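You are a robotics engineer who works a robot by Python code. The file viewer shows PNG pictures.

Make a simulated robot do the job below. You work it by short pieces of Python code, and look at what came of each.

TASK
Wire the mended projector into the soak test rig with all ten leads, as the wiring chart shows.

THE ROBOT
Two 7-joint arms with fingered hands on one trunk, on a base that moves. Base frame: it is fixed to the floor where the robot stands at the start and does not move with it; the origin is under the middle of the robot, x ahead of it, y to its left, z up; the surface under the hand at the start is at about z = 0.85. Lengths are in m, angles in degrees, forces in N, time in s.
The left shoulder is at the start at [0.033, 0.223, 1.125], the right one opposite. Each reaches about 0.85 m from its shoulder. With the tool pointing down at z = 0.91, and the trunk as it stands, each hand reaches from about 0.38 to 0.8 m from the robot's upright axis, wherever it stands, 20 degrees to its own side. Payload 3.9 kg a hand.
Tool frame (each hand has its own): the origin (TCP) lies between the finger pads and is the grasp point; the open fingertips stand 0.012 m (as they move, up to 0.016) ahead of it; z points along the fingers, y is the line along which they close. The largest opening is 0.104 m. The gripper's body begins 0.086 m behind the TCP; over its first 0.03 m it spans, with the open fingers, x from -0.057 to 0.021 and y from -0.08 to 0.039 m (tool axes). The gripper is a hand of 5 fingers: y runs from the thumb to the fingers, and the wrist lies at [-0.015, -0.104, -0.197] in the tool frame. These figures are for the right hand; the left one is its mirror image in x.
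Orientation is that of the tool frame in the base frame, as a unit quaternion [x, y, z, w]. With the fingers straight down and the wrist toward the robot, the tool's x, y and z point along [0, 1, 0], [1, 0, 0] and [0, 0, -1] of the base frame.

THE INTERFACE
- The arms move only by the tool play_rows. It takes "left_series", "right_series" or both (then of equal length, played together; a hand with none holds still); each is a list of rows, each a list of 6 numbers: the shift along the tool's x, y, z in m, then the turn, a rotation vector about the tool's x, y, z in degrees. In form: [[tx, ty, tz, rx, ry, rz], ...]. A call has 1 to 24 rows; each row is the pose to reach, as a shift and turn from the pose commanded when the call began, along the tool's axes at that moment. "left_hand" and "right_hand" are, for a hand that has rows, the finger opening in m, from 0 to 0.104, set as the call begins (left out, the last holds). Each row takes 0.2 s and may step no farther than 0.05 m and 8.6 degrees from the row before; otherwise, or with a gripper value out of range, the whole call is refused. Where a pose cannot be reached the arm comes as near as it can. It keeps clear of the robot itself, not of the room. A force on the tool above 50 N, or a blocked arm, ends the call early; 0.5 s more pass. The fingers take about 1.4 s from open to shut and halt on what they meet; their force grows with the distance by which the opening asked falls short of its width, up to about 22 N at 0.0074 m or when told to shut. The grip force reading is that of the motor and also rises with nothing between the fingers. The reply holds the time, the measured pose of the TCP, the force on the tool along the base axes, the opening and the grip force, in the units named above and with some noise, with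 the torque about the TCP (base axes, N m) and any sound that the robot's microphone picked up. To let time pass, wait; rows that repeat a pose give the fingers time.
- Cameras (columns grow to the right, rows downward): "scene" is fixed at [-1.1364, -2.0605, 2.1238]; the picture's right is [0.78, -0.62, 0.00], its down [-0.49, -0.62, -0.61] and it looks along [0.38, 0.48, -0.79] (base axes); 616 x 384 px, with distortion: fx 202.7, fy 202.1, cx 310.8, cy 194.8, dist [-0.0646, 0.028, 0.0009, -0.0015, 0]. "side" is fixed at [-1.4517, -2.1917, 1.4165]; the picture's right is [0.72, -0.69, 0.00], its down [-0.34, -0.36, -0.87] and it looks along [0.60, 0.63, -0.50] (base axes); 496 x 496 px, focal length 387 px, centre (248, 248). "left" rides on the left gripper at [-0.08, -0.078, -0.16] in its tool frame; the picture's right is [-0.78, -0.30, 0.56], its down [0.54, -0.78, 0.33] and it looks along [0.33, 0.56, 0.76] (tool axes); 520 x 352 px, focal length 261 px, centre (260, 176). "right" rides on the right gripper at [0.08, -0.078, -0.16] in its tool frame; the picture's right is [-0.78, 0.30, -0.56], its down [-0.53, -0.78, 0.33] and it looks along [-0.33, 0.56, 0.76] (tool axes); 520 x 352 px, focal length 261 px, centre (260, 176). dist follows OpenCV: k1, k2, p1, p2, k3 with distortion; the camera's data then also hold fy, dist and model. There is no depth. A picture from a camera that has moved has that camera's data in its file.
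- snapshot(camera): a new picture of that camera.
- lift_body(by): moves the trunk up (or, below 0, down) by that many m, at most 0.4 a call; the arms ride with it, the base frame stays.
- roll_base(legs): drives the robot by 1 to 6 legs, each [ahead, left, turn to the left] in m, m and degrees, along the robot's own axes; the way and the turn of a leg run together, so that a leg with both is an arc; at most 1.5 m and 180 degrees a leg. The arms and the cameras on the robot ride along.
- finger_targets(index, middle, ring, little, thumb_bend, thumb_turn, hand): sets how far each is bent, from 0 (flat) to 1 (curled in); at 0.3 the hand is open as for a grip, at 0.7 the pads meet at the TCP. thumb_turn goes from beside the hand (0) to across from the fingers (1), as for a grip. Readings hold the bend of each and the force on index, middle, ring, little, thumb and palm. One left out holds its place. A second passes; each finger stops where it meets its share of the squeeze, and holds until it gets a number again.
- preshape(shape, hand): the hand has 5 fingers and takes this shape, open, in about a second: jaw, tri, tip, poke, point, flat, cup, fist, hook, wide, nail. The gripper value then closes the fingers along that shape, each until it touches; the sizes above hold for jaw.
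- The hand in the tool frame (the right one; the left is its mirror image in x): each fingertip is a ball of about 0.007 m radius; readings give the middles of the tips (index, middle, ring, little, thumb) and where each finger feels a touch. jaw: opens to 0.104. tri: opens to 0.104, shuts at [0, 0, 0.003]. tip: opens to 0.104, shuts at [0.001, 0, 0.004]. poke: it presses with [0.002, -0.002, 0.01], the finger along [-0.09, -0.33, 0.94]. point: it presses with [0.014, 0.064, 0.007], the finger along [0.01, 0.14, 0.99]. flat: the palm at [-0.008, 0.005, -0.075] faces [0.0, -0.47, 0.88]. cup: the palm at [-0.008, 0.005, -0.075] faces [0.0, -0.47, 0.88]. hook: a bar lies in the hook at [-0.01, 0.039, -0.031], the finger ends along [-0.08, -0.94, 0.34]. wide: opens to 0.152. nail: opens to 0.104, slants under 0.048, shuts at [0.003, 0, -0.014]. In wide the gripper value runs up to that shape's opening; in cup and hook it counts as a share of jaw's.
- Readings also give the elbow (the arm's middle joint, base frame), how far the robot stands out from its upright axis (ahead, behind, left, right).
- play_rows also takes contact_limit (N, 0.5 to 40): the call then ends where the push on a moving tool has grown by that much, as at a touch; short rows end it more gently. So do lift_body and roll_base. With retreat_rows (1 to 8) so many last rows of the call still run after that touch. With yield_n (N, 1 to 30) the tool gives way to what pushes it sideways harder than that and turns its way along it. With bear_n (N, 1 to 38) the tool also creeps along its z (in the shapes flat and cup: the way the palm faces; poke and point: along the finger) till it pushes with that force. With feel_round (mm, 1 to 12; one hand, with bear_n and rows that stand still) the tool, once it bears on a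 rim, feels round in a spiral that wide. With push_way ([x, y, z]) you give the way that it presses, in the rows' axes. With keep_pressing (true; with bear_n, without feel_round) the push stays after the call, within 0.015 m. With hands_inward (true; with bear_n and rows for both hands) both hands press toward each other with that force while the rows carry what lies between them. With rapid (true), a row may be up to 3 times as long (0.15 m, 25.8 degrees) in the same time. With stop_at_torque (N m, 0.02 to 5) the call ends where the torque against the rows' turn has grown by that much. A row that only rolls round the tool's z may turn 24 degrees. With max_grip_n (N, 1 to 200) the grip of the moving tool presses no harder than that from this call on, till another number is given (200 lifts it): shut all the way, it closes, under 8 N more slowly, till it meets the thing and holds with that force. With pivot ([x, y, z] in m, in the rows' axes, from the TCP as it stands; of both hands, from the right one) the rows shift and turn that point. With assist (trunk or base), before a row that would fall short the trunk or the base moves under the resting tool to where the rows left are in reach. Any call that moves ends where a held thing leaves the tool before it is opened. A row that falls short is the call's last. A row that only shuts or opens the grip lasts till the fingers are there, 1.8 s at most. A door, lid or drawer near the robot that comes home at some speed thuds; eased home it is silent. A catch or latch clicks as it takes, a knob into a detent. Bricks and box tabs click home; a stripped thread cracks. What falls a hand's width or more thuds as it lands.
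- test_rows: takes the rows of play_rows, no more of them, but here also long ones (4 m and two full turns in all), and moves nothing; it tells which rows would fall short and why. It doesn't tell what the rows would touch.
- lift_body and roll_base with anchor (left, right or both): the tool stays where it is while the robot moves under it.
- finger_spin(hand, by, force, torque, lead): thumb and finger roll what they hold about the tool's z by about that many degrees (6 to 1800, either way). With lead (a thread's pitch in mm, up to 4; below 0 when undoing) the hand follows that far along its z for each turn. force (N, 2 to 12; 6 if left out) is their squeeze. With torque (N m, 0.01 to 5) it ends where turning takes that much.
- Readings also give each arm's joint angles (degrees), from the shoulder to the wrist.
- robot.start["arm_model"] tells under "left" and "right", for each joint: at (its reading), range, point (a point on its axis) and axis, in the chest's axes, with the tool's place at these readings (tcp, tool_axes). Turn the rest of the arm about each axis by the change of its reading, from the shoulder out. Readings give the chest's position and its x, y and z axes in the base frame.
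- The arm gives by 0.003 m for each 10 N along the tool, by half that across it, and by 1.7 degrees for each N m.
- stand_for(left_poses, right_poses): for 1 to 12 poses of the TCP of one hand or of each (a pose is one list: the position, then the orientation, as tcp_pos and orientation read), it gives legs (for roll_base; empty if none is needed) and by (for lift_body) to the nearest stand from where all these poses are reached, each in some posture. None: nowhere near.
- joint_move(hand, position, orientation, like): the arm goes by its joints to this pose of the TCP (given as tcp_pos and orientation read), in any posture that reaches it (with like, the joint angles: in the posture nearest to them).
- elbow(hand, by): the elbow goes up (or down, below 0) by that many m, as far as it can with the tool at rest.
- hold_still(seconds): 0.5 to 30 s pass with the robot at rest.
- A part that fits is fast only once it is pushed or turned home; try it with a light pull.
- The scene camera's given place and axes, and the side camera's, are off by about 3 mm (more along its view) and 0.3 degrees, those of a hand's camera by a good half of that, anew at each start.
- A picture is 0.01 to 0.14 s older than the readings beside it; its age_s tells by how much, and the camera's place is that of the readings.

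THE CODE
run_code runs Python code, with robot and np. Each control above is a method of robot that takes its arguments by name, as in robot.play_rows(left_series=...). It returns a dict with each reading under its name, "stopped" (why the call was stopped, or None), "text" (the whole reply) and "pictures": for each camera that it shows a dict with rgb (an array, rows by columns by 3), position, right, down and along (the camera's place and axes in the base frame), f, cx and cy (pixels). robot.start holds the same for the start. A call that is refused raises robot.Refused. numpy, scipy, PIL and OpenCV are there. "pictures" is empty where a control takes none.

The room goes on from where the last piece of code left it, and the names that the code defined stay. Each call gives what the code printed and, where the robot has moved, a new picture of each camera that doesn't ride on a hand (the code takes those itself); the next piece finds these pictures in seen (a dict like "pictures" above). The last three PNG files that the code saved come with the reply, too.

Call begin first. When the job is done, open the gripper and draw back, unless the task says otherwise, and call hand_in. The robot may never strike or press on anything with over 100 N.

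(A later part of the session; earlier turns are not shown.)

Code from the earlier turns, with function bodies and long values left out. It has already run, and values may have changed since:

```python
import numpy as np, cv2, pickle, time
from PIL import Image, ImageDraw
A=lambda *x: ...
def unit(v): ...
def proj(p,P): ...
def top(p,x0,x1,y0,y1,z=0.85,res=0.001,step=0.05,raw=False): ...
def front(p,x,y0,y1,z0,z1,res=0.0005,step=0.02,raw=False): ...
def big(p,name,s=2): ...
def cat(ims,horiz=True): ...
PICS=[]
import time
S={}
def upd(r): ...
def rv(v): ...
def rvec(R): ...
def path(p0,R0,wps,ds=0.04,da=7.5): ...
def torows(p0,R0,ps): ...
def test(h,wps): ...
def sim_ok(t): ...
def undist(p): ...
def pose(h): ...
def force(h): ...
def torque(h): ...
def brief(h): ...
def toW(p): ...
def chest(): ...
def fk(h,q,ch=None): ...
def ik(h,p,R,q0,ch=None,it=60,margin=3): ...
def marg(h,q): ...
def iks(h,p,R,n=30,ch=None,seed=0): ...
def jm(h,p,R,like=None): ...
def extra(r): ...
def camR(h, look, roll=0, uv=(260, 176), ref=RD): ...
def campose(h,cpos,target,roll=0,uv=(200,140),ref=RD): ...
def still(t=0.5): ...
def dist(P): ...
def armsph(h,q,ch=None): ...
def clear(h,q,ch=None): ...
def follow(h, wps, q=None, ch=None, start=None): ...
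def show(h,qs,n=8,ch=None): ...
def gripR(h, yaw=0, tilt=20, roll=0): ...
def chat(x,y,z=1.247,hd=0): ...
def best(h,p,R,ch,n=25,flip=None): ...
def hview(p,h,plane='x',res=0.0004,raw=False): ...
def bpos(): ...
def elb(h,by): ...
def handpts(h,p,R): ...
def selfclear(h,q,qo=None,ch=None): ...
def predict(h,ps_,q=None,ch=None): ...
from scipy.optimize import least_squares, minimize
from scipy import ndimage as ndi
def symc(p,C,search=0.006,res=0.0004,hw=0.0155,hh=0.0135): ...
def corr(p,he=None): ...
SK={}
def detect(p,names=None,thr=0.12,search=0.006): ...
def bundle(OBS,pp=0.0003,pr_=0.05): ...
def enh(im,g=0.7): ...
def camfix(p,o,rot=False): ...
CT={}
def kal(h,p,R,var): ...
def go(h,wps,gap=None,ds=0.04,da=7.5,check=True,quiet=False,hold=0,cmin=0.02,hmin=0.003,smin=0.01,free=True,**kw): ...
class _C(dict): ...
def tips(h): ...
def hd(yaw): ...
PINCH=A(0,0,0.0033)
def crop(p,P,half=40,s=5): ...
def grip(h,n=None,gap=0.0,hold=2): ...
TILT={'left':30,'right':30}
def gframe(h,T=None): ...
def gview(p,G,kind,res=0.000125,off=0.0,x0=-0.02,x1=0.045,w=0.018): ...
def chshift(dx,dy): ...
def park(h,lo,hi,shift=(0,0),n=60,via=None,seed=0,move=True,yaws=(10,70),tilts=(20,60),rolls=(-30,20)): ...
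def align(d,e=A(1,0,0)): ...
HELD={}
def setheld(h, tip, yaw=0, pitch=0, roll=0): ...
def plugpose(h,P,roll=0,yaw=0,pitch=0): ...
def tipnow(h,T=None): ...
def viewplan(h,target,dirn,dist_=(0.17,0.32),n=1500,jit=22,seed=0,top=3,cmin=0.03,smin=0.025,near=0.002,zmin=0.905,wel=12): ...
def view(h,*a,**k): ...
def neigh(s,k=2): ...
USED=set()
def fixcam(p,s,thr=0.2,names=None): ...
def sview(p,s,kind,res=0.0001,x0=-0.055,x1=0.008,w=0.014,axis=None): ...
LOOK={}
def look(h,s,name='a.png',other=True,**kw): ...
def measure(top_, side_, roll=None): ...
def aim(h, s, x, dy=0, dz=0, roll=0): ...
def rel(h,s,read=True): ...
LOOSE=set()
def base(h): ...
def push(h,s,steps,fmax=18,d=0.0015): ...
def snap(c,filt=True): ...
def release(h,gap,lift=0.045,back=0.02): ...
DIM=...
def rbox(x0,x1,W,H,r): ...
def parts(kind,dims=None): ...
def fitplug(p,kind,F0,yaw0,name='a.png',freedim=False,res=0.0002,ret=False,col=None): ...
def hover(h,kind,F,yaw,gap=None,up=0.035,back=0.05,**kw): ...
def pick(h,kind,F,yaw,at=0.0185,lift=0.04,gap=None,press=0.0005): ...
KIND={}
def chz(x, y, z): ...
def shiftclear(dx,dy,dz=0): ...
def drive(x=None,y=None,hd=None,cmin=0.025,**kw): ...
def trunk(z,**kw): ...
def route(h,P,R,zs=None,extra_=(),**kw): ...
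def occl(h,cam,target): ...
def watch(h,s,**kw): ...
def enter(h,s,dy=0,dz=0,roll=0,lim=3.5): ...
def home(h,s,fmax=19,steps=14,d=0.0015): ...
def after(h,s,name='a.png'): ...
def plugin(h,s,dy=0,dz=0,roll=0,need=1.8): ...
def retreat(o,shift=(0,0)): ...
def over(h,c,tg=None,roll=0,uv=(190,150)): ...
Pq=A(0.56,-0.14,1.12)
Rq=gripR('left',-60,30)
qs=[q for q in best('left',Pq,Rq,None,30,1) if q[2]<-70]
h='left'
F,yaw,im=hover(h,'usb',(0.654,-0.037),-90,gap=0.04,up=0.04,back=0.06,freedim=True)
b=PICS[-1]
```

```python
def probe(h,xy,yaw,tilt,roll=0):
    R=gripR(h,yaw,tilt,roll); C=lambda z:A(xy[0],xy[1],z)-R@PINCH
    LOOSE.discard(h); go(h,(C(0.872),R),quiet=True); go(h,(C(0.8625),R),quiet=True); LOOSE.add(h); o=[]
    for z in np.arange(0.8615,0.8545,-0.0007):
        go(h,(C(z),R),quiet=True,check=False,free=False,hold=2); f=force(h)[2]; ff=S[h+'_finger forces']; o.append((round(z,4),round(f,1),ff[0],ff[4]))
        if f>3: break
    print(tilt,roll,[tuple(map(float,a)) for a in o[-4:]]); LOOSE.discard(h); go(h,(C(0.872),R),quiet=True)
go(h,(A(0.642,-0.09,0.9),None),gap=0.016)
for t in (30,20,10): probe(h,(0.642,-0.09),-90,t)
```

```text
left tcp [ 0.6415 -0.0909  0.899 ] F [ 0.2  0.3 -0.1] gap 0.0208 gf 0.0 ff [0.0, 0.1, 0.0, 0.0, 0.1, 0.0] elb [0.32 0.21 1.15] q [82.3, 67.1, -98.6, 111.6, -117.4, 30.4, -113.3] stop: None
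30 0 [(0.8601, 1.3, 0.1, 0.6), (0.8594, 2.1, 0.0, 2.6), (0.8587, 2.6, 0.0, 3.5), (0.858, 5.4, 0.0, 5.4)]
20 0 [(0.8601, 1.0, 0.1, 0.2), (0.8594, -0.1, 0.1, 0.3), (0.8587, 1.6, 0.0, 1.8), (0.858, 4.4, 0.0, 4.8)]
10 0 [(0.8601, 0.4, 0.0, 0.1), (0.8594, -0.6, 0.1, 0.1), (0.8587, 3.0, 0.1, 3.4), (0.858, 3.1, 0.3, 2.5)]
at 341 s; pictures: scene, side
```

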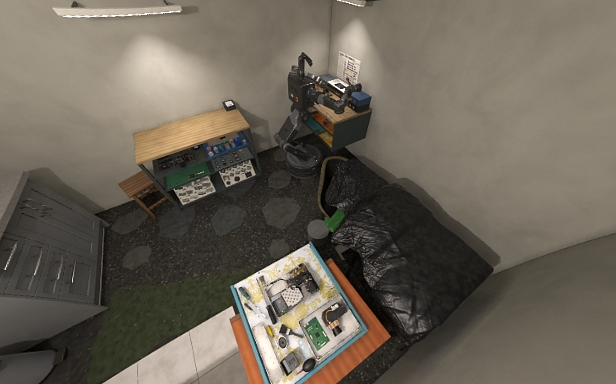

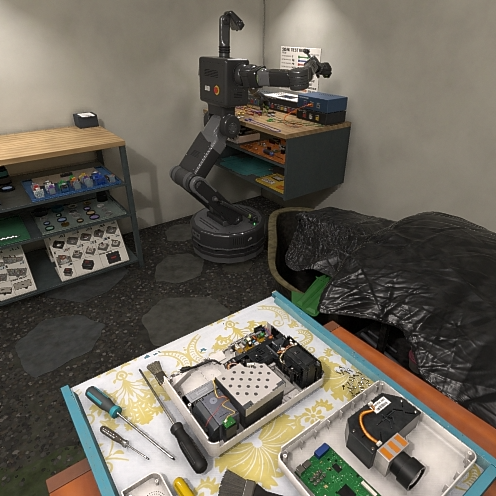

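```python
DIM['usb']=(0.028,0.016,0.008,0.009,0.012,0.0045); DIM['hdmi']=(0.027,0.019,0.010,0.008,0.014,0.0045); ZT=0.851
lib28=r'''
def slide(h,C,D,yaw,top_,finger=4,gap=0.04,tilt=20,n=2.0):
    R=gripR(h,yaw,tilt); P=A(C[0],C[1],top_+0.03)
    go(h,(P+A(0,0,0.01),R),gap=gap,quiet=True); still()
    t=A(S[h+'_fingertips'])[finger]; t[0]=0
    P=P-R@t; go(h,(P,R),quiet=True); go(h,(P-A(0,0,0.017),R),quiet=True,contact_limit=3)
    go(h,(P-A(0,0,0.028),R),ds=0.001,contact_limit=2,check=False,quiet=True); LOOSE.add(h)
    for i in range(5):
        still()
        if S[h+'_finger forces'][finger]>n: break
        go(h,(base(h)[0]-A(0,0,0.0005),R),check=False,free=False,quiet=True,hold=1)
    brief(h); c0=snap(h)
    go(h,(base(h)[0]+A(D[0],D[1],0),R),ds=0.004,check=False,free=False); c1=snap(h); LOOSE.discard(h)
    go(h,(base(h)[0]+A(0,0,0.03),R),ds=0.008,quiet=True)
    return cat([crop(c,c['T'][0]+R@t,50,3) for c in (c0,c1)])
'''
open('lib28.py','w').write(lib28); exec(lib28)
im0=slide(h,(0.6543,-0.028),(0.001,-0.037),-90,0.859)
TILT[h]=22
F,yaw,im=hover(h,'usb',(0.655,-0.077),-90,freedim=True)
cat([im0,im]).save('a.png')
```

```text
>> stopped in row 3 (left hand): the force on the tool changed by as much as was asked; the commanded pose now lies on the row's line, as far along as the tool got
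left tcp [ 0.6817 -0.0266  0.8751] F [0.7 0.7 1. ] gap 0.0393 gf 0.1 ff [0.1, 0.1, 0.0, 0.0, 0.4, 0.0] elb [0.33 0.21 1.14] q [83.0, 64.4, -99.4, 99.5, -110.6, 33.3, -129.3] stop: stopped in row 3 (left hand): the force on the tool changed by as much as was asked; the commanded pose now lies on the row's line, as far along as the tool got
left tcp [ 0.6812 -0.0267  0.8751] F [0.4 0.1 3. ] gap 0.0395 gf 0.0 ff [0.0, 0.0, 0.1, 0.0, 2.2, 0.0] elb [0.33 0.21 1.15] q [82.7, 64.6, -99.3, 99.3, -109.9, 32.6, -129.8] stop: None
left tcp [ 0.6818 -0.0625  0.8744] F [0.7 0.6 0.8] gap 0.0394 gf 0.2 ff [0.0, 0.1, 0.0, 0.0, 0.0, 0.0] elb [0.35 0.2  1.14] q [81.5, 61.0, -97.8, 101.8, -118.0, 35.3, -120.0] stop: None
left tcp [ 0.6552 -0.0268  0.8974] F [ 1.3  0.1 -0.5] gap 0.0258 gf 0.1 ff [0.0, 0.1, 0.0, 0.0, 0.0, 0.0] elb [0.3  0.22 1.15] q [82.7, 70.0, -96.8, 106.2, -109.6, 34.2, -128.6] stop: None
  plug front [ 0.6554 -0.0593  0.855 ] yaw 55.9 score -27 [-29.9 -13.3]
at 353 s; pictures: scene, side, a.png
```

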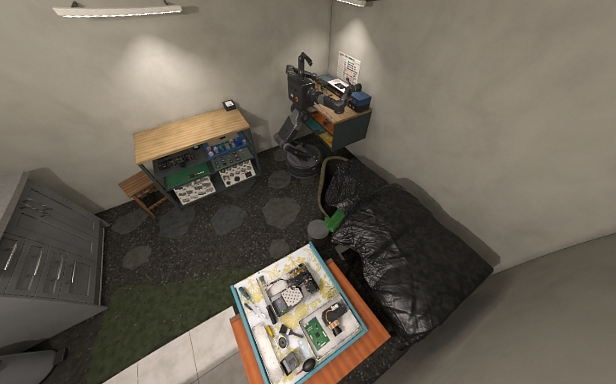

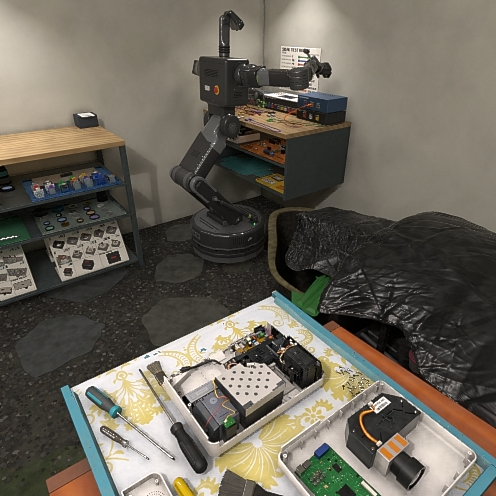

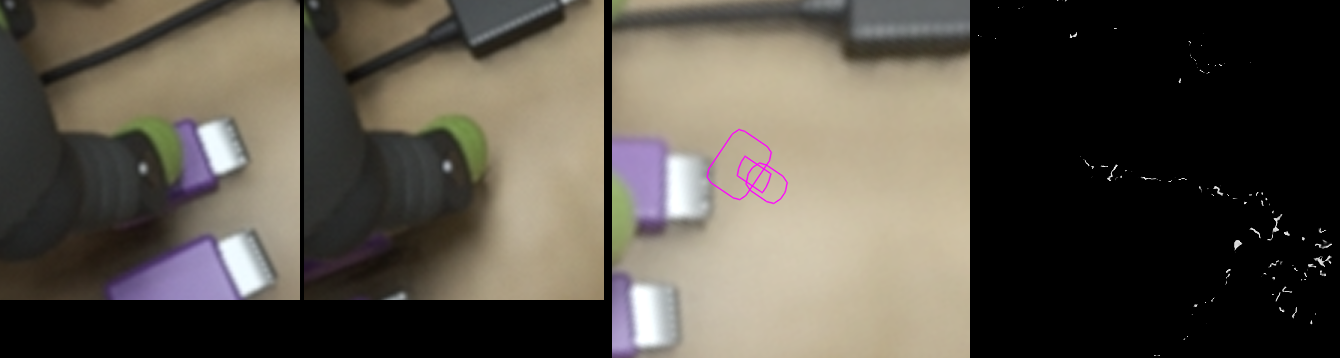

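```python
lib29=r'''
def nudge(h,C,D,yaw,finger=4,gap=None,tilt=22,z0=0.875,down=0.0):
    R=gripR(h,yaw,tilt)
    go(h,(base(h)[0],R),gap=gap,quiet=True,hold=1); still()
    g=S[h+'_finger_gap']; t=A(S[h+'_fingertips'])[finger]; t[0]=0; t[2]=0.0033
    P=A(C[0],C[1],z0)-R@t; go(h,[(P+A(0,0,0.02),R),(P,R)],quiet=True,ds=0.015); still(); c0=snap(h)
    go(h,(P-A(0,0,z0-0.856),R),ds=0.001,contact_limit=2,check=False,quiet=True); still(); c1=snap(h)
    print('finger at',base(h)[0]+R@t)
    go(h,(base(h)[0]+A(D[0],D[1],-down),R),ds=0.001,check=False,contact_limit=5); c2=snap(h)
    go(h,(base(h)[0]+A(0,0,0.03),R),ds=0.008,quiet=True)
    return cat([crop(c,c['T'][0]+R@t,50,3) for c in (c0,c1,c2)])
'''
open('lib29.py','w').write(lib29); exec(lib29)
im0=nudge(h,(0.6405,-0.024),(-0.010,0),-90,gap=0.022)
F,yaw,im=hover(h,'usb',(0.654,-0.040),-90,freedim=True)
cat([im0,im],False).save('a.png')
```

```text
>> stopped in row 13 (left hand): the force on the tool changed by as much as was asked; the commanded pose now lies on the row's line, as far along as the tool got
left tcp [ 0.6591 -0.0238  0.869 ] F [-0.5  0.1  2.1] gap 0.0194 gf 0.1 ff [0.0, 0.0, 0.0, 0.1, 1.5, 0.0] elb [0.31 0.22 1.14] q [79.7, 68.2, -97.4, 103.0, -110.7, 31.4, -129.2] stop: stopped in row 13 (left hand): the force on the tool changed by as much as was asked; the commanded pose now lies on the row's line, as far along as the tool got
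finger at [ 0.641  -0.0249  0.8667]
left tcp [ 0.6493 -0.022   0.8685] F [ 0.1  0.1 -0.6] gap 0.0218 gf 0.1 ff [0.1, 0.0, 0.0, 0.0, 0.0, 0.1] elb [0.3  0.22 1.14] q [78.9, 69.9, -97.3, 105.5, -113.2, 30.7, -127.9] stop: None
left tcp [0.6535 0.011  0.8961] F [-0.7 -0.1  0.7] gap 0.025 gf 0.0 ff [0.0, 0.1, 0.1, 0.0, 0.0, 0.0] elb [0.29 0.23 1.15] q [81.6, 73.3, -95.2, 103.1, -100.5, 33.9, -140.2] stop: None
  plug front [ 0.6532 -0.0418  0.855 ] yaw -89.9 score 282 [1.9 1.4]
at 366 s; pictures: scene, side, a.png
```

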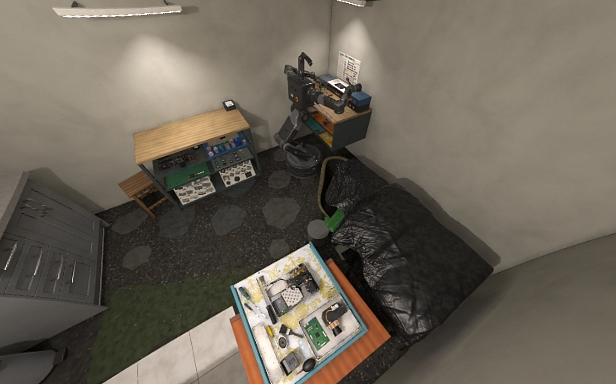

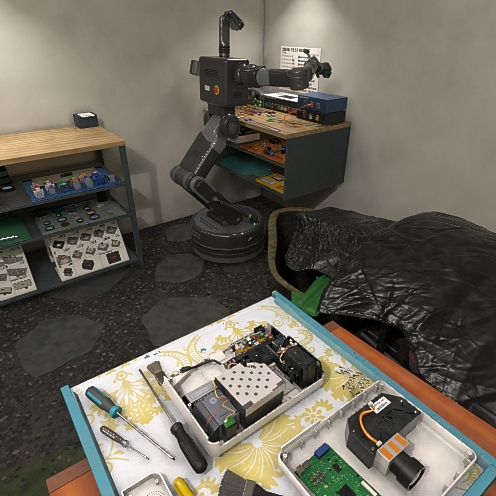

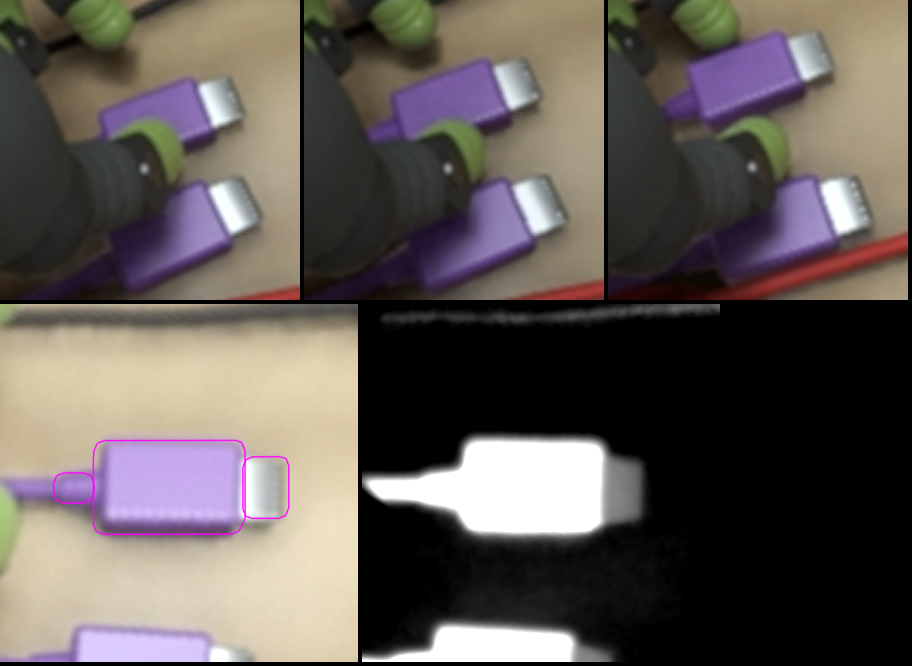

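```python
pick(h,'usb',F+A(0,0.0005,0),yaw,at=0.019,gap=0.022,press=0.0012).save('a.png'); print(S['left_fingertips'])
```

```text
>> stopped in row 9 (left hand): the force on the tool changed by as much as was asked; the commanded pose now lies on the row's line, as far along as the tool got
left tcp [ 0.6531 -0.0212  0.8628] F [ 0.8 -0.1 -0.4] gap 0.0236 gf 0.0 ff [0.1, 0.1, 0.0, 0.0, 0.1, 0.0] elb [0.3  0.22 1.14] q [76.8, 69.3, -95.5, 104.2, -113.6, 30.7, -128.0] stop: stopped in row 9 (left hand): the force on the tool changed by as much as was asked; the commanded pose now lies on the row's line, as far along as the tool got
left tcp [ 0.6512 -0.0225  0.8633] F [-0.3  1.2  1.8] gap 0.0131 gf 5.8 ff [4.9, 0.0, 0.0, 0.0, 7.6, 0.0] elb [0.3  0.22 1.14] q [76.7, 69.3, -95.5, 104.2, -113.7, 30.7, -127.9] stop: None
left tcp [ 0.6515 -0.0228  0.8629] F [-0.4 -0.9  3.1] gap 0.0119 gf 17.6 ff [19.7, 0.0, 0.0, 0.0, 20.2, 0.0] elb [0.3  0.22 1.14] q [76.6, 69.3, -95.5, 104.2, -113.8, 30.6, -127.8] stop: None
left tcp [ 0.6518 -0.0198  0.9015] F [0.7 0.9 0.5] gap 0.0129 gf 10.1 ff [9.4, 0.0, 0.0, 0.0, 9.6, 0.0] elb [0.3  0.23 1.15] q [80.7, 70.8, -93.1, 106.3, -107.9, 36.6, -131.0] stop: None
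[[-0.0009, 0.0112, 0.0038], [0.0076, -0.0024, -0.059], [0.0254, -0.0032, -0.0663], [0.0368, -0.0047, -0.0709], [-0.0006, -0.0136, 0.0029]]
at 376 s; pictures: scene, side, a.png
```

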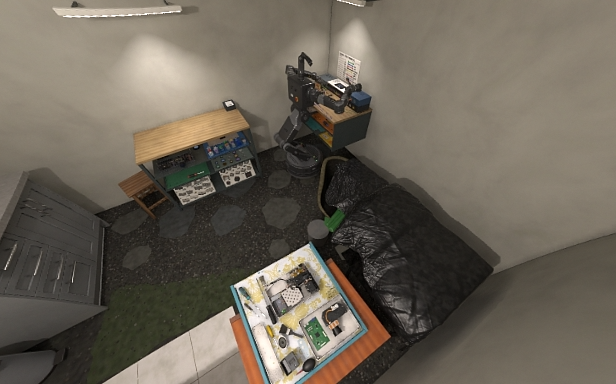

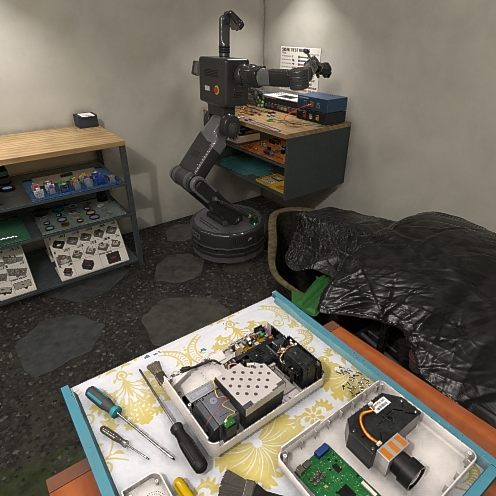

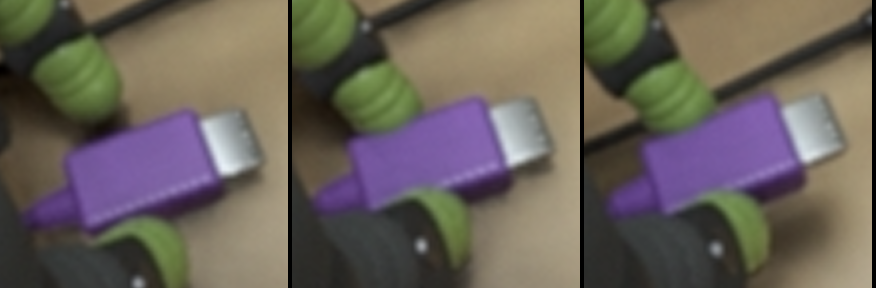

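```python
s='P_SERVICE'; LOOK.clear()
go(h,(A(0.655,-0.06,0.95),gripR(h,-60,22)))
print(shiftclear(0,-0.07)); drive(0.16,-0.38)
route(h,*plugpose(h,SK[s]-A(0.04,0,0))); still(); b0=snap(h)
watch(h,s,dirn=(-0.7,-0.6,0.3)); go(h,plugpose(h,SK[s]-A(0.02,0,0))); still(); look(h,s,x0=-0.06)
cat([b0['rgb'],LOOK['a']['rgb']]).save('b.png')
```

```text
left tcp [ 0.6539 -0.0609  0.9497] F [0.2 0.  0. ] gap 0.0129 gf 10.4 ff [13.6, 0.1, 0.0, 0.0, 13.5, 0.0] elb [0.34 0.2  1.15] q [82.0, 63.4, -87.0, 120.7, -135.9, 68.2, -77.0] stop: None
[np.float64(0.09110407917304875), np.float64(0.14964169819388942)]
base [ 0.1543 -0.3727  0.95  ] None [0.535, 0.373, 0.573, 0.615]
left tcp [ 0.7046 -0.231   0.8904] F [-0.2  0.1  0. ] gap 0.0124 gf 9.3 ff [9.7, 0.0, 0.0, 0.0, 9.5, 0.1] elb [ 0.49 -0.07  1.13] q [85.7, 17.4, -99.6, 85.6, -126.7, 106.7, -15.3] stop: None
no view 0
Traceback (most recent call last):
  File "code70", line 6, in <module>
    watch(h,s,dirn=(-0.7,-0.6,0.3)); go(h,plugpose(h,SK[s]-A(0.02,0,0))); still(); look(h,s,x0=-0.06)
    ~~~~~^^^^^^^^^^^^^^^^^^^^^^^^^^
RuntimeError: no view
at 384 s; pictures: scene, side
```

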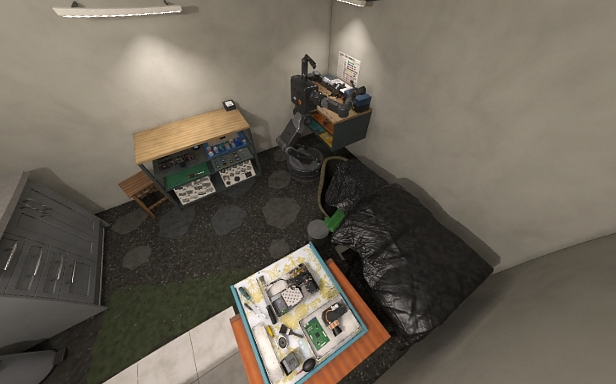

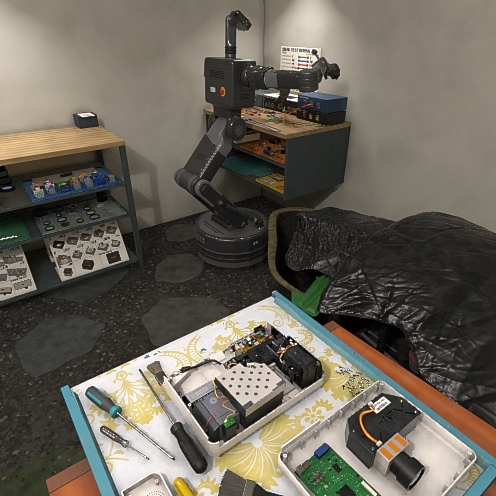

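```python
lib30=r'''
from collections import Counter
def viewplan(h,target,dirn,dist_=(0.17,0.33),n=1500,jit=22,seed=0,top=3,cmin=0.03,smin=0.025,near=0.002,zmin=0.905,wel=12,omin=0.008,front_ok=False):
    g=np.random.default_rng(seed); p0,R0=base(h); q0=A(S[h+'_joint angles']); C=[]; o='left' if h=='right' else 'right'; why=Counter()
    cams=[]
    for i in range(n//4):
        d=rv(g.normal(0,jit/1.5,3))@unit(dirn); D=g.uniform(*dist_); cam=A(target)+d*D
        if cam[2]<0.915 or (d[0]>-0.15 and not front_ok) or dist(cam)[0]<0.03+cmin: why['cam']+=1; continue
        if occl(o,cam,target)<omin: why['occl']+=1; continue
        cams.append((d,D,cam))
    for i in range(n if cams else 0):
        d,D,cam=cams[g.integers(len(cams))]
        uv=[(g.uniform(50,190),g.uniform(45,300)),(g.uniform(150,420),g.uniform(40,85))][g.random()<0.3]
        P,R=campose(h,cam,target,roll=g.uniform(-150,150),uv=uv,ref=R0)
        hp,r=handpts(h,P,R); wr=P+R@A(-0.015 if h=='right' else 0.015,-0.104,-0.197)
        if (dist(hp)-r).min()<0.025 or (hp[:,2]-r).min()<zmin or dist(wr)[0]<0.048+cmin: why['hand']+=1; continue
        q,e=ik(h,P,R,q0,it=25)
        if e>1e-3 or marg(h,q)<4: why['ik']+=1; continue
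        if clear(h,q)<cmin: why['arm']+=1; continue
        if selfclear(h,q)<smin: why['self']+=1; continue
        el=np.degrees(np.arcsin(d[2])); ang=np.degrees(np.arccos(np.clip(d@unit(dirn),-1,1)))
        C.append((ang/30+abs(el)/wel+D/0.06+near*np.abs(q-q0).sum()-min(marg(h,q),20)/30,P,R,q,el,D,uv,cam))
    C.sort(key=lambda c:c[0]); out=[]; sg=1 if h=='left' else -1
    for c in C[:25]:
        for via in ([],[(A(p0[0],p0[1],max(p0[2],1.02)),R0),(c[1]+A(-0.02,0.04*sg,0.05),c[2])],[(c[1]+A(-0.06,0.08*sg,0.05),c[2])]):
            w=via+[(c[1],c[2])]
            q,cm,hm,sm,em=predict(h,path(p0,R0,w))
            if cm>min(cmin-0.008,clear(h,q0)-0.002) and hm>0.015 and sm>smin-0.012 and em<2e-3:
                out.append(w)
                if len(out)==1: print('view',c[1].round(3),'cam',c[7].round(3),'el %.0f D %.2f'%c[4:6],np.round(c[6]),q.round(0),'clear %.3f %.3f %.3f'%(cm,hm,sm))
                break
        if len(out)>=top: break
    if not out: print('no view',len(C),why)
    return out
'''
open('lib30.py','w').write(lib30); exec(lib30)
for d in [(-0.7,-0.6,0.3),(-0.9,-0.35,0.25)]:
    vs=viewplan('right',SK[s]-A(0.008,0,0),d,n=2500,omin=0.004)
brief('right'); big(b0,'a.png',1)
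```

```text
no view 0 Counter({'hand': 2227, 'ik': 190, 'cam': 184, 'occl': 128, 'self': 68, 'arm': 15})
no view 0 Counter({'hand': 2163, 'ik': 291, 'cam': 207, 'occl': 175, 'self': 43, 'arm': 3})
right tcp [ 0.6687 -0.6492  1.1498] F [ 0.9 -0.1  0.1] gap 0.0178 gf 0.0 ff [0.0, 0.1, 0.0, 0.0, 0.0, 0.0] elb [ 0.24 -0.92  1.19] q [111.0, 84.6, -99.6, 121.4, -121.8, 29.3, -92.2] stop: None
at 384 s; pictures: a.png
```

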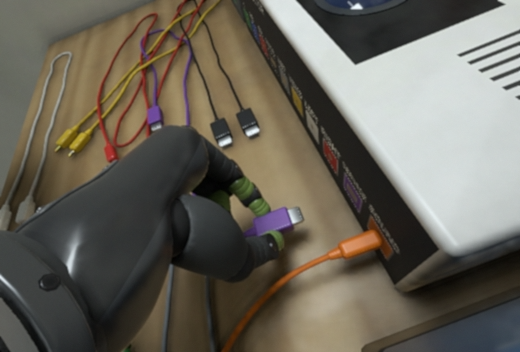

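```python
for d in [(-0.7,-0.6,0.25),(-0.85,-0.45,0.25)]:
    vs=viewplan('right',SK[s]-A(0.015,0,0),d,dist_=(0.27,0.42),n=6000,omin=0.003,smin=0.02,cmin=0.025)
```

```text
view [ 0.554 -0.282  0.981] cam [ 0.566 -0.477  0.967] el 15 D 0.32 [71. 61.] [  52.   38.  -79.  120. -143.   16.   35.] clear 0.079 0.057 0.018
view [ 0.577 -0.233  0.982] cam [ 0.527 -0.418  0.946] el 12 D 0.30 [88. 78.] [  19.   10.  -50.  116. -163.   36.   28.] clear 0.024 0.055 0.018
at 384 s; pictures: none, as the robot has not moved
```

```python
go(h,plugpose(h,SK[s]-A(0.022,0,0)))
view('right',SK[s]-A(0.012,0,0),(-0.7,-0.6,0.25),dist_=(0.25,0.4),n=6000,omin=0.003,smin=0.025,cmin=0.025)
look(h,s,x0=-0.065); cat([LOOK['b']['rgb'],LOOK['a']['rgb']]).save('b.png')
```

```text
left tcp [ 0.7232 -0.2316  0.8899] F [-0.2  0.2  1. ] gap 0.0124 gf 10.6 ff [9.6, 0.0, 0.1, 0.1, 9.5, 0.1] elb [ 0.49 -0.08  1.14] q [88.1, 15.4, -103.1, 80.7, -124.2, 102.7, -16.9] stop: None
view [ 0.585 -0.238  0.991] cam [ 0.573 -0.431  0.963] el 16 D 0.29 [53. 70.] [  53.   28.  -77.  114. -154.   22.   57.] clear 0.083 0.069 0.017
right tcp [ 0.5844 -0.2385  0.9908] F [-0.1  0.8  0. ] gap 0.0178 gf 0.0 ff [0.0, 0.0, 0.0, 0.0, 0.0, 0.0] elb [ 0.4  -0.72  0.96] q [47.3, 26.6, -70.7, 114.2, -145.2, 25.0, 44.3] stop: None
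  fix left [-0.3 -0.  -0.2] ['LEFT', 'VIDEO']
  no fix right
  predicted tip [-21.9   0.6  -0.3] dir [ 1.     0.    -0.002]
at 391 s; pictures: scene, side, a.png, b.png
```

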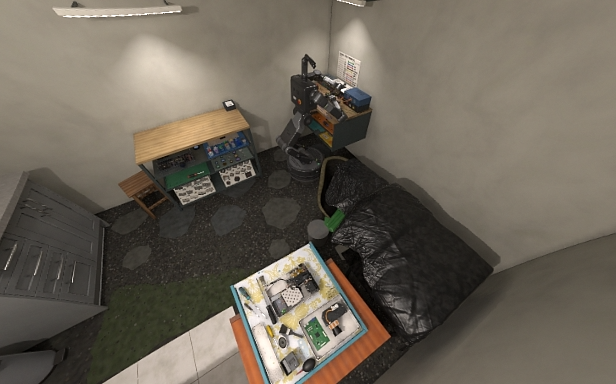

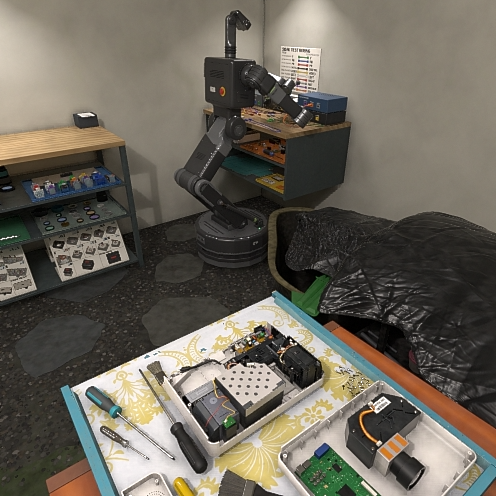

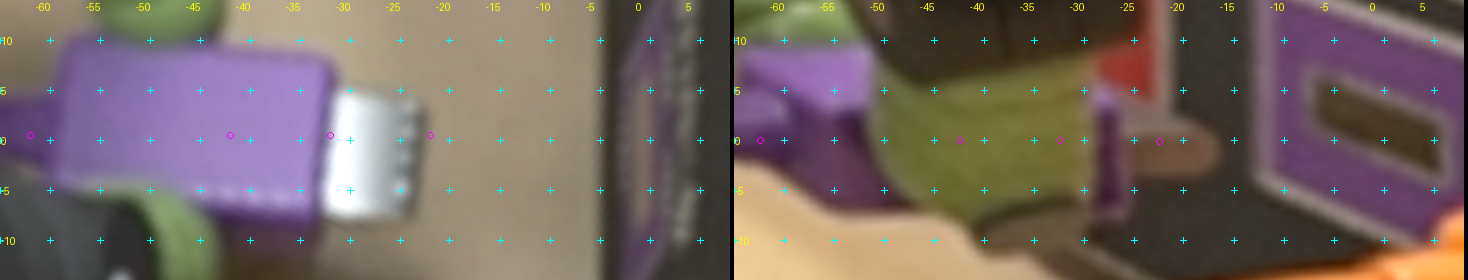

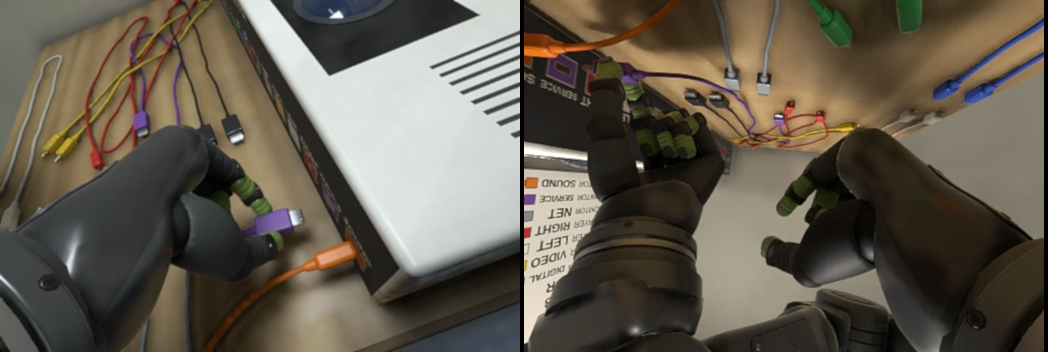

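```python
lib31=r'''
def fingersph(h,T):
    P,R=T; t=A(S[h+'_fingertips']); ix,th=t[0],t[4]; L=[]
    for k in np.linspace(0,1,4): L.append((ix+A(0,0.010,-0.012)*k,0.0072))
    for k in np.linspace(0,1,4): L.append((ix+A(0,0.010,-0.012)+A(0,0.011,-0.026)*k,0.0078))
    for k in np.linspace(0,1,5): L.append((th+A(0,-0.009,-0.019)*k,0.0085))
    for k in np.linspace(0,1,7): L.append((th+A(0,-0.009,-0.019)+A(0,-0.010,-0.034)*k,0.0095))
    for k in np.linspace(0,1,5): L.append((A(0,-0.028,-0.06)+A(0,0.002,-0.035)*k,0.015))
    C=np.array([P+R@a for a,b in L]); r=np.array([b for a,b in L])
    if USED:
        Q=np.array([SK[n]-A(x,0,0) for n in USED for x in (0.005,0.012,0.02,0.028)]); C=np.r_[C,Q]; r=np.r_[r,np.full(len(Q),0.008)]
    return C,r
def parts(kind,dims=None):
    L,W,H,l,w,hh=dims or DIM[kind]   # origin: middle of the body's front face
    rr=0.0022 if kind in('jack','rca') else 0.0012
    return [rbox(-L,0,W,H,rr),rbox(-0.001,l,w,hh,min(w,hh)*(0.48 if kind in('jack','rca') else 0.2)),rbox(-L-0.009,-L+0.001,0.0058,0.0058,0.0028)]
def sil(p,kind,Pf,Q,sph,step=0.0007):
    # visible outline samples in plug coordinates, with their neighbours along the edge
    cam=p['position']; H=[];out=[]
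    for V in parts(kind):
        uv=proj(p,V@Q.T+Pf)[0].astype('f4'); idx=cv2.convexHull(uv,returnPoints=False)[:,0]; H.append((V[idx],uv[idx]))
    for k,(V,uv) in enumerate(H):
        for i in range(len(V)):
            a,b=V[i],V[(i+1)%len(V)]; Lp=np.linalg.norm(uv[i]-uv[(i+1)%len(V)]); n=max(1,int(Lp/0.8))
            for t in (np.arange(n)+0.5)/n:
                X=a+(b-a)*t; W=Q@X+Pf; u=proj(p,W)[0]
                if not(3<u[0]<517 and 3<u[1]<349): continue
                if any(cv2.pointPolygonTest(H[j][1],(float(u[0]),float(u[1])),True)>-0.3 for j in range(3) if j!=k and not(k==0 and j==1 and p['cam']==LOOK['h'])): continue
                if k==2 and X[0]<-DIM[kind][0]-0.0075: continue
                d=W-cam; L=np.linalg.norm(d); d/=L; tt=(sph[0]-cam)@d; dd=np.linalg.norm(sph[0]-cam-tt[:,None]*d,axis=1)
                if ((dd<sph[1]+0.0008)&(tt<L+0.002)).any(): continue
                e=uv[(i+1)%len(V)]-uv[i]; nn=A(e[1],-e[0])/(Lp+1e-9)
                out.append(np.r_[X,nn,Lp/n*(1,1.3,0.4)[k]])
    return np.array(out).reshape(-1,6)
def fithand(show=True,x0=None,prior=(2.5,2,2.5,6,7,6),name='a.png',iters=2,fixed=False,**kw):
    h,s,a,b=[LOOK[k] for k in 'hsab']; kind=KIND[h]; T=b['T']; l=DIM[kind][3]
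    Q0=T[1]@HELD[h][1]; C0=tipnow(h,T)-Q0[:,0]*(l+0.012); sph=fingersph(h,T); views=[b]+([a] if a else [])
    IM=[[ndi.spline_filter(ndi.gaussian_filter(np.sqrt(p['rgb'][...,c].astype(float)+4),0.5),3) for c in range(3)] for p in views]
    def ps(x):
        Q=rv([0,0,x[5]])@rv([0,-x[4],0])@rv([x[3],0,0])@Q0; return C0+A(x[:3])/1000+Q[:,0]*0.012,Q
    x=np.zeros(6) if x0 is None else A(x0); prior=A(prior)
    for it in range(0 if fixed else iters):
        SM=[sil(p,kind,*ps(x),sph) for p in views]
        def cost(x,w=0.8):
            Pf,Q=ps(x); c=0
            for p,I,m in zip(views,IM,SM):
                if not len(m): continue
                u=proj(p,m[:,:3]@Q.T+Pf)[0]-0.5; uu=np.r_[u+w*m[:,3:5],u-w*m[:,3:5]]
                v=np.array([ndi.map_coordinates(Ic,uu.T[::-1],order=3,prefilter=False,mode='nearest') for Ic in I]).T; d=v[:len(m)]-v[len(m):]
                e=np.sqrt((d.mean(1)**2)*0.6+((d-d.mean(1,keepdims=True))**2).sum(1)*3); c-=(np.sqrt(e+0.02)*m[:,5]).sum()
            return c+1.0*((x/prior)**2).sum()
        g=np.random.default_rng(it); st=sorted([x+g.normal(0,1,6)*prior*(0.45 if it==0 else 0.15) for _ in range(500)]+[x],key=cost)[:5]
        rs=[minimize(cost,z,method='Powell',options=dict(xtol=0.02,ftol=1e-4,maxfev=700,direc=np.diag(prior*0.1))) for z in st]
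        x=min(rs,key=lambda r:r.fun).x
    Pf,Q=ps(x); t=Pf+Q[:,0]*l; LOOK['fit']=(t,Q,x)
    print('  fit',x.round(1),'tip',((t-SK[s])*1000).round(1),'yaw %.1f pitch %.1f roll %.1f'%(np.degrees(Q[1,0]),np.degrees(Q[2,0]),np.degrees(Q[2,1])))
    if show:
        ims=[]; res=0.0001; w=0.016; x1=0.008; x0_=min(-0.05,(t-SK[s])[0]-0.047); P=SK[s]
        for p,kd in zip(views,('top','side')):
            im=sview(p,s,kd,x0=x0_,w=w); d=ImageDraw.Draw(im); k=2 if kd=='top' else 1; c=p['position']
            def dots(W,col):
                X=c+(W-c)*((P[k]-c[k])/(W[:,k]-c[k]))[:,None]-P
                for u,v in zip((X[:,0]-x0_)/res,(w-X[:,3-k])/res): d.rectangle([u-1,v-1,u,v],fill=col)
            m=sil(p,kind,Pf,Q,sph)
            if len(m): dots(m[:,:3]@Q.T+Pf,(255,0,255) if 'SERV' not in s else (0,255,0))
            hw,hh=DIM[kind][4]/2+0.0005,DIM[kind][5]/2+0.0005
            dots(P+A([[0,i*hw,j*hh] for i in(-1,0,1) for j in(-1,0,1)]+[[0,i*0.0132,j*0.0112] for i in np.linspace(-1,1,7) for j in (-1,1)]+[[0,i*0.0132,j*0.0112] for j in np.linspace(-1,1,7) for i in (-1,1)]),(255,255,0))
            ims.append(im)
        cat(ims).save(name)
def accept():
    h,b=LOOK['h'],LOOK['b']; t,Q,x=LOOK['fit']; Pt,Rt=b['T']
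    if KIND[h] in('jack','rca'): Q0=Rt@HELD[h][1]; Q=align(Q0[:,0],Q[:,0])@Q0
    HELD[h]=(Rt.T@(t-Pt),Rt.T@Q); LOOK['off']=Pt-base(h)[0]; LOOK['Roff']=Rt@base(h)[1].T
    print('  in grip',(gripR(h,0,TILT[h])@HELD[h][0]*1000).round(1),'off',(LOOK['off']*1000).round(1))
def look2(h,s,other=True,**kw):
    o='left' if h=='right' else 'right'; still()
    b=fixcam(snap(h),s,thr=0.25); a=fixcam(snap(o),s,thr=0.3) if other else None
    LOOK.update(h=h,s=s,a=a,b=b); fithand(**kw)
'''
open('lib31.py','w').write(lib31); exec(lib31)
DIM['usb']=(0.028,0.016,0.0085,0.009,0.012,0.0045)
print(symc(LOOK['a'],SK[s],0.004))
t=time.time(); fithand(); print(time.time()-t)
```

```text
(array([ 0.7745, -0.2311,  0.8846]), np.float64(0.9737625122070312), array([38.8786, 68.7762]))
  fit [-1.3 -1.   1.8 10.6  2.7 -5.4] tip [-23.4  -2.4   2.4] yaw -5.3 pitch 2.6 roll 10.5
1.7232365608215332
at 391 s; pictures: a.png
```

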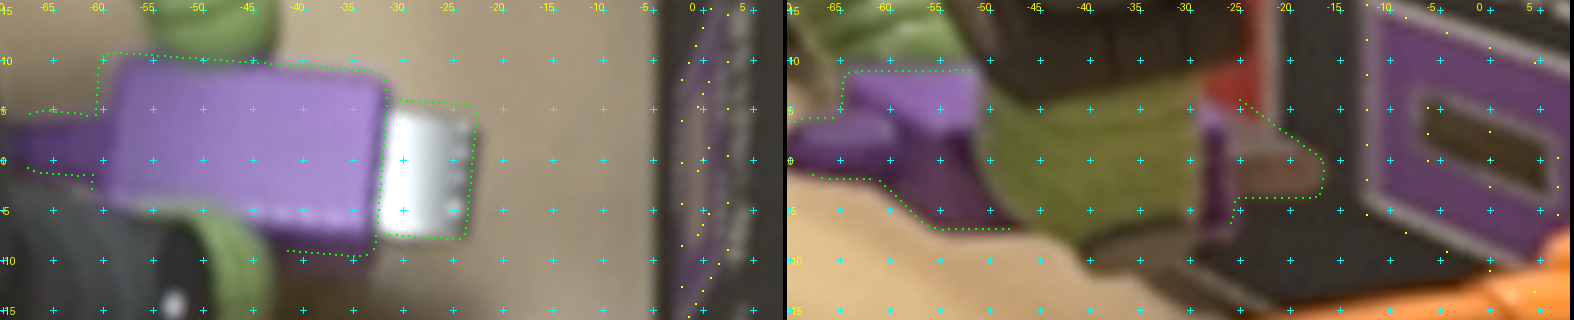

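```python
def fv(p,x,y0,y1): return front(p,x,y0,y1,0.846,0.874,res=0.00012,step=0.005)
p24,p17=PICS[24],PICS[17]
print(p24['position'],p17['position'])
cat([cat([fv(p24,0.6185,-0.05,0.0),fv(p24,0.6815,-0.12,-0.07),fv(p17,0.6815,-0.12,-0.07)]),cat([fv(p17,0.644,-0.19,-0.135),fv(p17,0.614,-0.185,-0.13),crop(p24,A(0.627,-0.025,0.855),35,5)])],False).save('a.png')
```

```text
[ 0.5412 -0.0852  1.0427] [ 0.5221 -0.178   1.0451]
at 391 s; pictures: a.png
```

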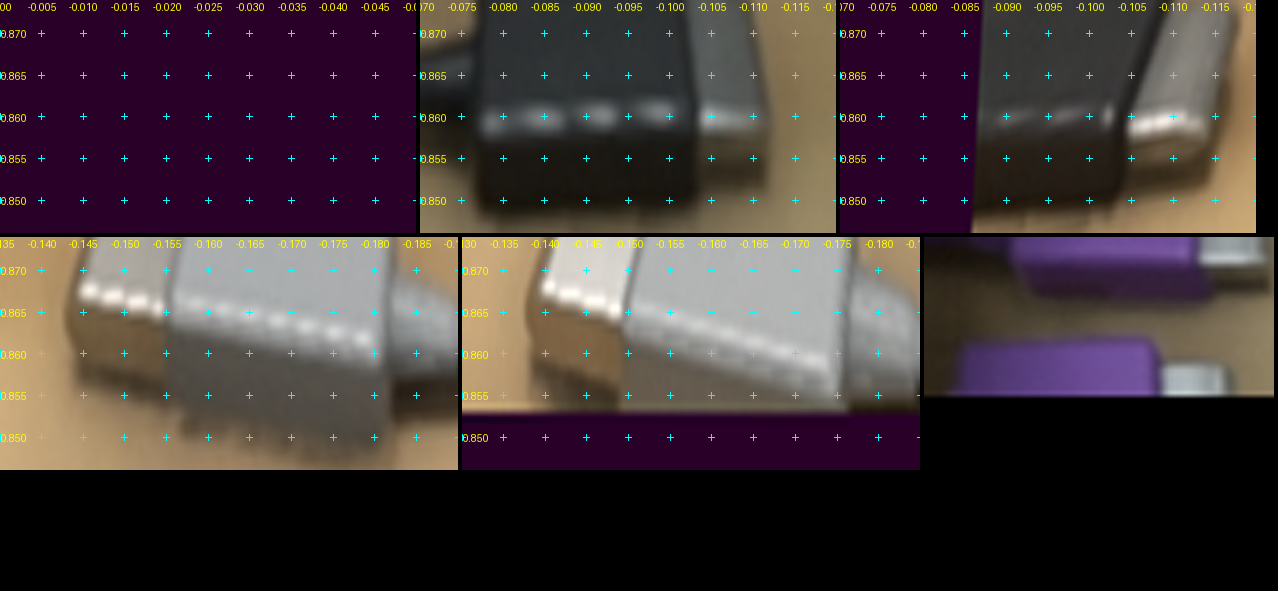

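```python
DIM['usb']=(0.0275,0.016,0.010,0.009,0.012,0.0045); DIM['hdmi']=(0.027,0.019,0.0105,0.008,0.014,0.0045); DIM['net']=(0.027,0.016,0.012,0.012,0.0117,0.008); ZT=0.8505
def manfix(key,x,lat):
    # the socket's centre is seen at (x,lat) mm in that rectified view
    p=LOOK[key]; s=LOOK['s']; X=SK[s]+(A(x,lat,0) if key=='b' else A(x,0,lat))/1000
    d=unit(X-p['position']); v=SK[s]-X; v-=d*(v@d); q=dict(p); q['position']=p['position']+v
    if 'T' in p: q['T']=(p['T'][0]+v,p['T'][1])
    LOOK[key]=q
manfix('a',-0.4,1.0); fithand()
```

```text
fit [-1.4 -0.8  0.7  5.5  2.2 -5.1] tip [-23.5  -2.1   1.2] yaw -5.0 pitch 2.1 roll 5.5
at 391 s; pictures: a.png
```

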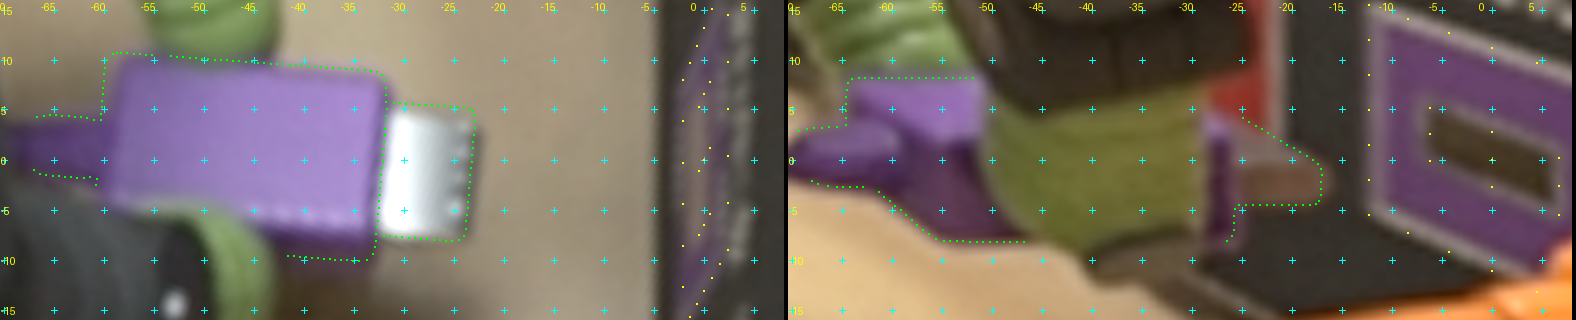

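```python
fithand(x0=[-1.3,-1.2,0.7,2.5,2,-5],fixed=True,show=False); accept()
go(h,aim(h,s,-15)); go(h,aim(h,s,-8)); look2(h,s,prior=(1.5,1.5,1.5,3,3,3))
```

```text
fit [-1.3 -1.2  0.7  2.5  2.  -5. ] tip [-23.3  -2.5   1.1] yaw -5.0 pitch 1.9 roll 2.5
  in grip [28.3 -3.  -5.8] off [-0.1  0.3 -0.2]
left tcp [ 0.731  -0.2311  0.8906] F [-0.3 -0.1  0. ] gap 0.0118 gf 10.5 ff [9.7, 0.0, 0.0, 0.0, 9.4, 0.1] elb [ 0.5  -0.09  1.14] q [87.4, 13.9, -100.8, 75.0, -121.2, 102.9, -17.0] stop: None
left tcp [ 0.7377 -0.2307  0.8907] F [0.3 0.  0.3] gap 0.0119 gf 9.6 ff [9.5, 0.1, 0.0, 0.0, 9.2, 0.1] elb [ 0.5  -0.09  1.14] q [87.5, 12.9, -101.0, 72.2, -121.1, 102.3, -18.9] stop: None
  fix left [-0.1  0.2  0.1] ['LEFT']
  no fix right
  fit [1.2 0.4 1.4 3.  2.  3.3] tip [-6.9  1.6  2.3] yaw 3.2 pitch 1.8 roll 3.1
at 393 s; pictures: scene, side, a.png
```

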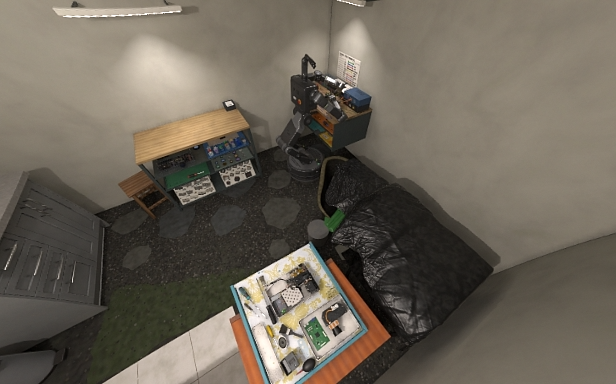

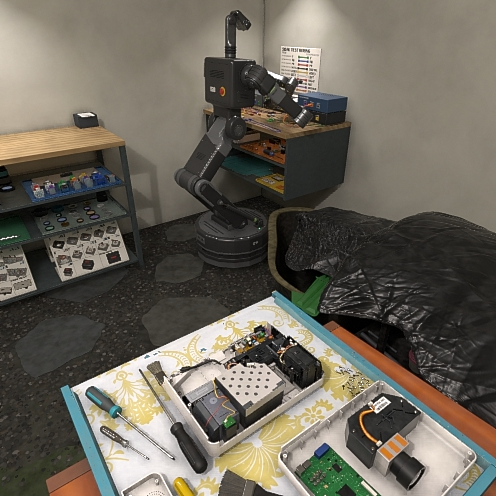

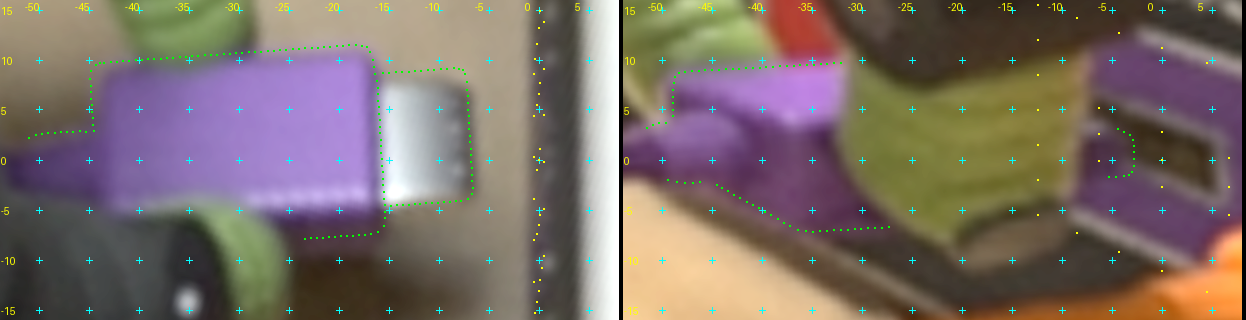

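```python
manfix('a',-0.4,1.0); fithand(prior=(1.5,1.5,1.5,3,3,3),show=False); accept()
lib32=r'''
def look2(h,s,other=True,keep=False,**kw):
    o='left' if h=='right' else 'right'; still()
    b=fixcam(snap(h),s,thr=0.25); a=None
    if 'fix' not in b and keep and 'off' in LOOK and h not in LOOSE:
        P,R=base(h); T=(P+LOOK['off'],LOOK['Roff']@R); b['T']=T; b['position']=T[0]+T[1]@CT[h][0]; b['right'],b['down'],b['along']=(T[1]@CT[h][1]).T
    if other:
        a=snap(o)
        if keep: a=dict(LOOK['a'],rgb=a['rgb'])
        else: a=fixcam(a,s,thr=0.3)
    LOOK.update(h=h,s=s,a=a,b=b); fithand(**kw)
'''
open('lib32.py','w').write(lib32); exec(lib32)
x=enter(h,s); look2(h,s,keep=True,prior=(1.5,1.5,1.5,3,3,3))
```

```text
fit [1.2 0.6 0.6 2.1 2.3 3.2] tip [-6.9  1.8  1.6] yaw 3.1 pitch 2.2 roll 2.2
  in grip [29.5 -1.4 -4.2] off [-0.1  0.2  0. ]
  >> stopped in row 9 (left hand): the force on the tool changed by as much as was asked; the commanded pose now lies on the row's line, as far along as the tool got
left tcp [ 0.7482 -0.2314  0.8898] F [-1.4 -0.4  0.7] gap 0.0123 gf 19.9 ff [19.1, 0.1, 0.0, 0.0, 18.6, 0.0] elb [ 0.49 -0.09  1.15] q [87.7, 13.4, -100.2, 70.3, -120.0, 99.2, -24.3] stop: stopped in row 9 (left hand): the force on the tool changed by as much as was asked; the commanded pose now lies on the row's line, as far along as the tool got
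entered [ 2.1 -0.2 -0.6] [-0.5 -0.3 -0.6]
  no fix left
  fit [-1.6  0.5 -0.9  4.6  1.8  4. ] tip [ 1.5  1.3 -0.1] yaw 4.1 pitch 1.6 roll 4.5
at 398 s; pictures: scene, side, a.png
```

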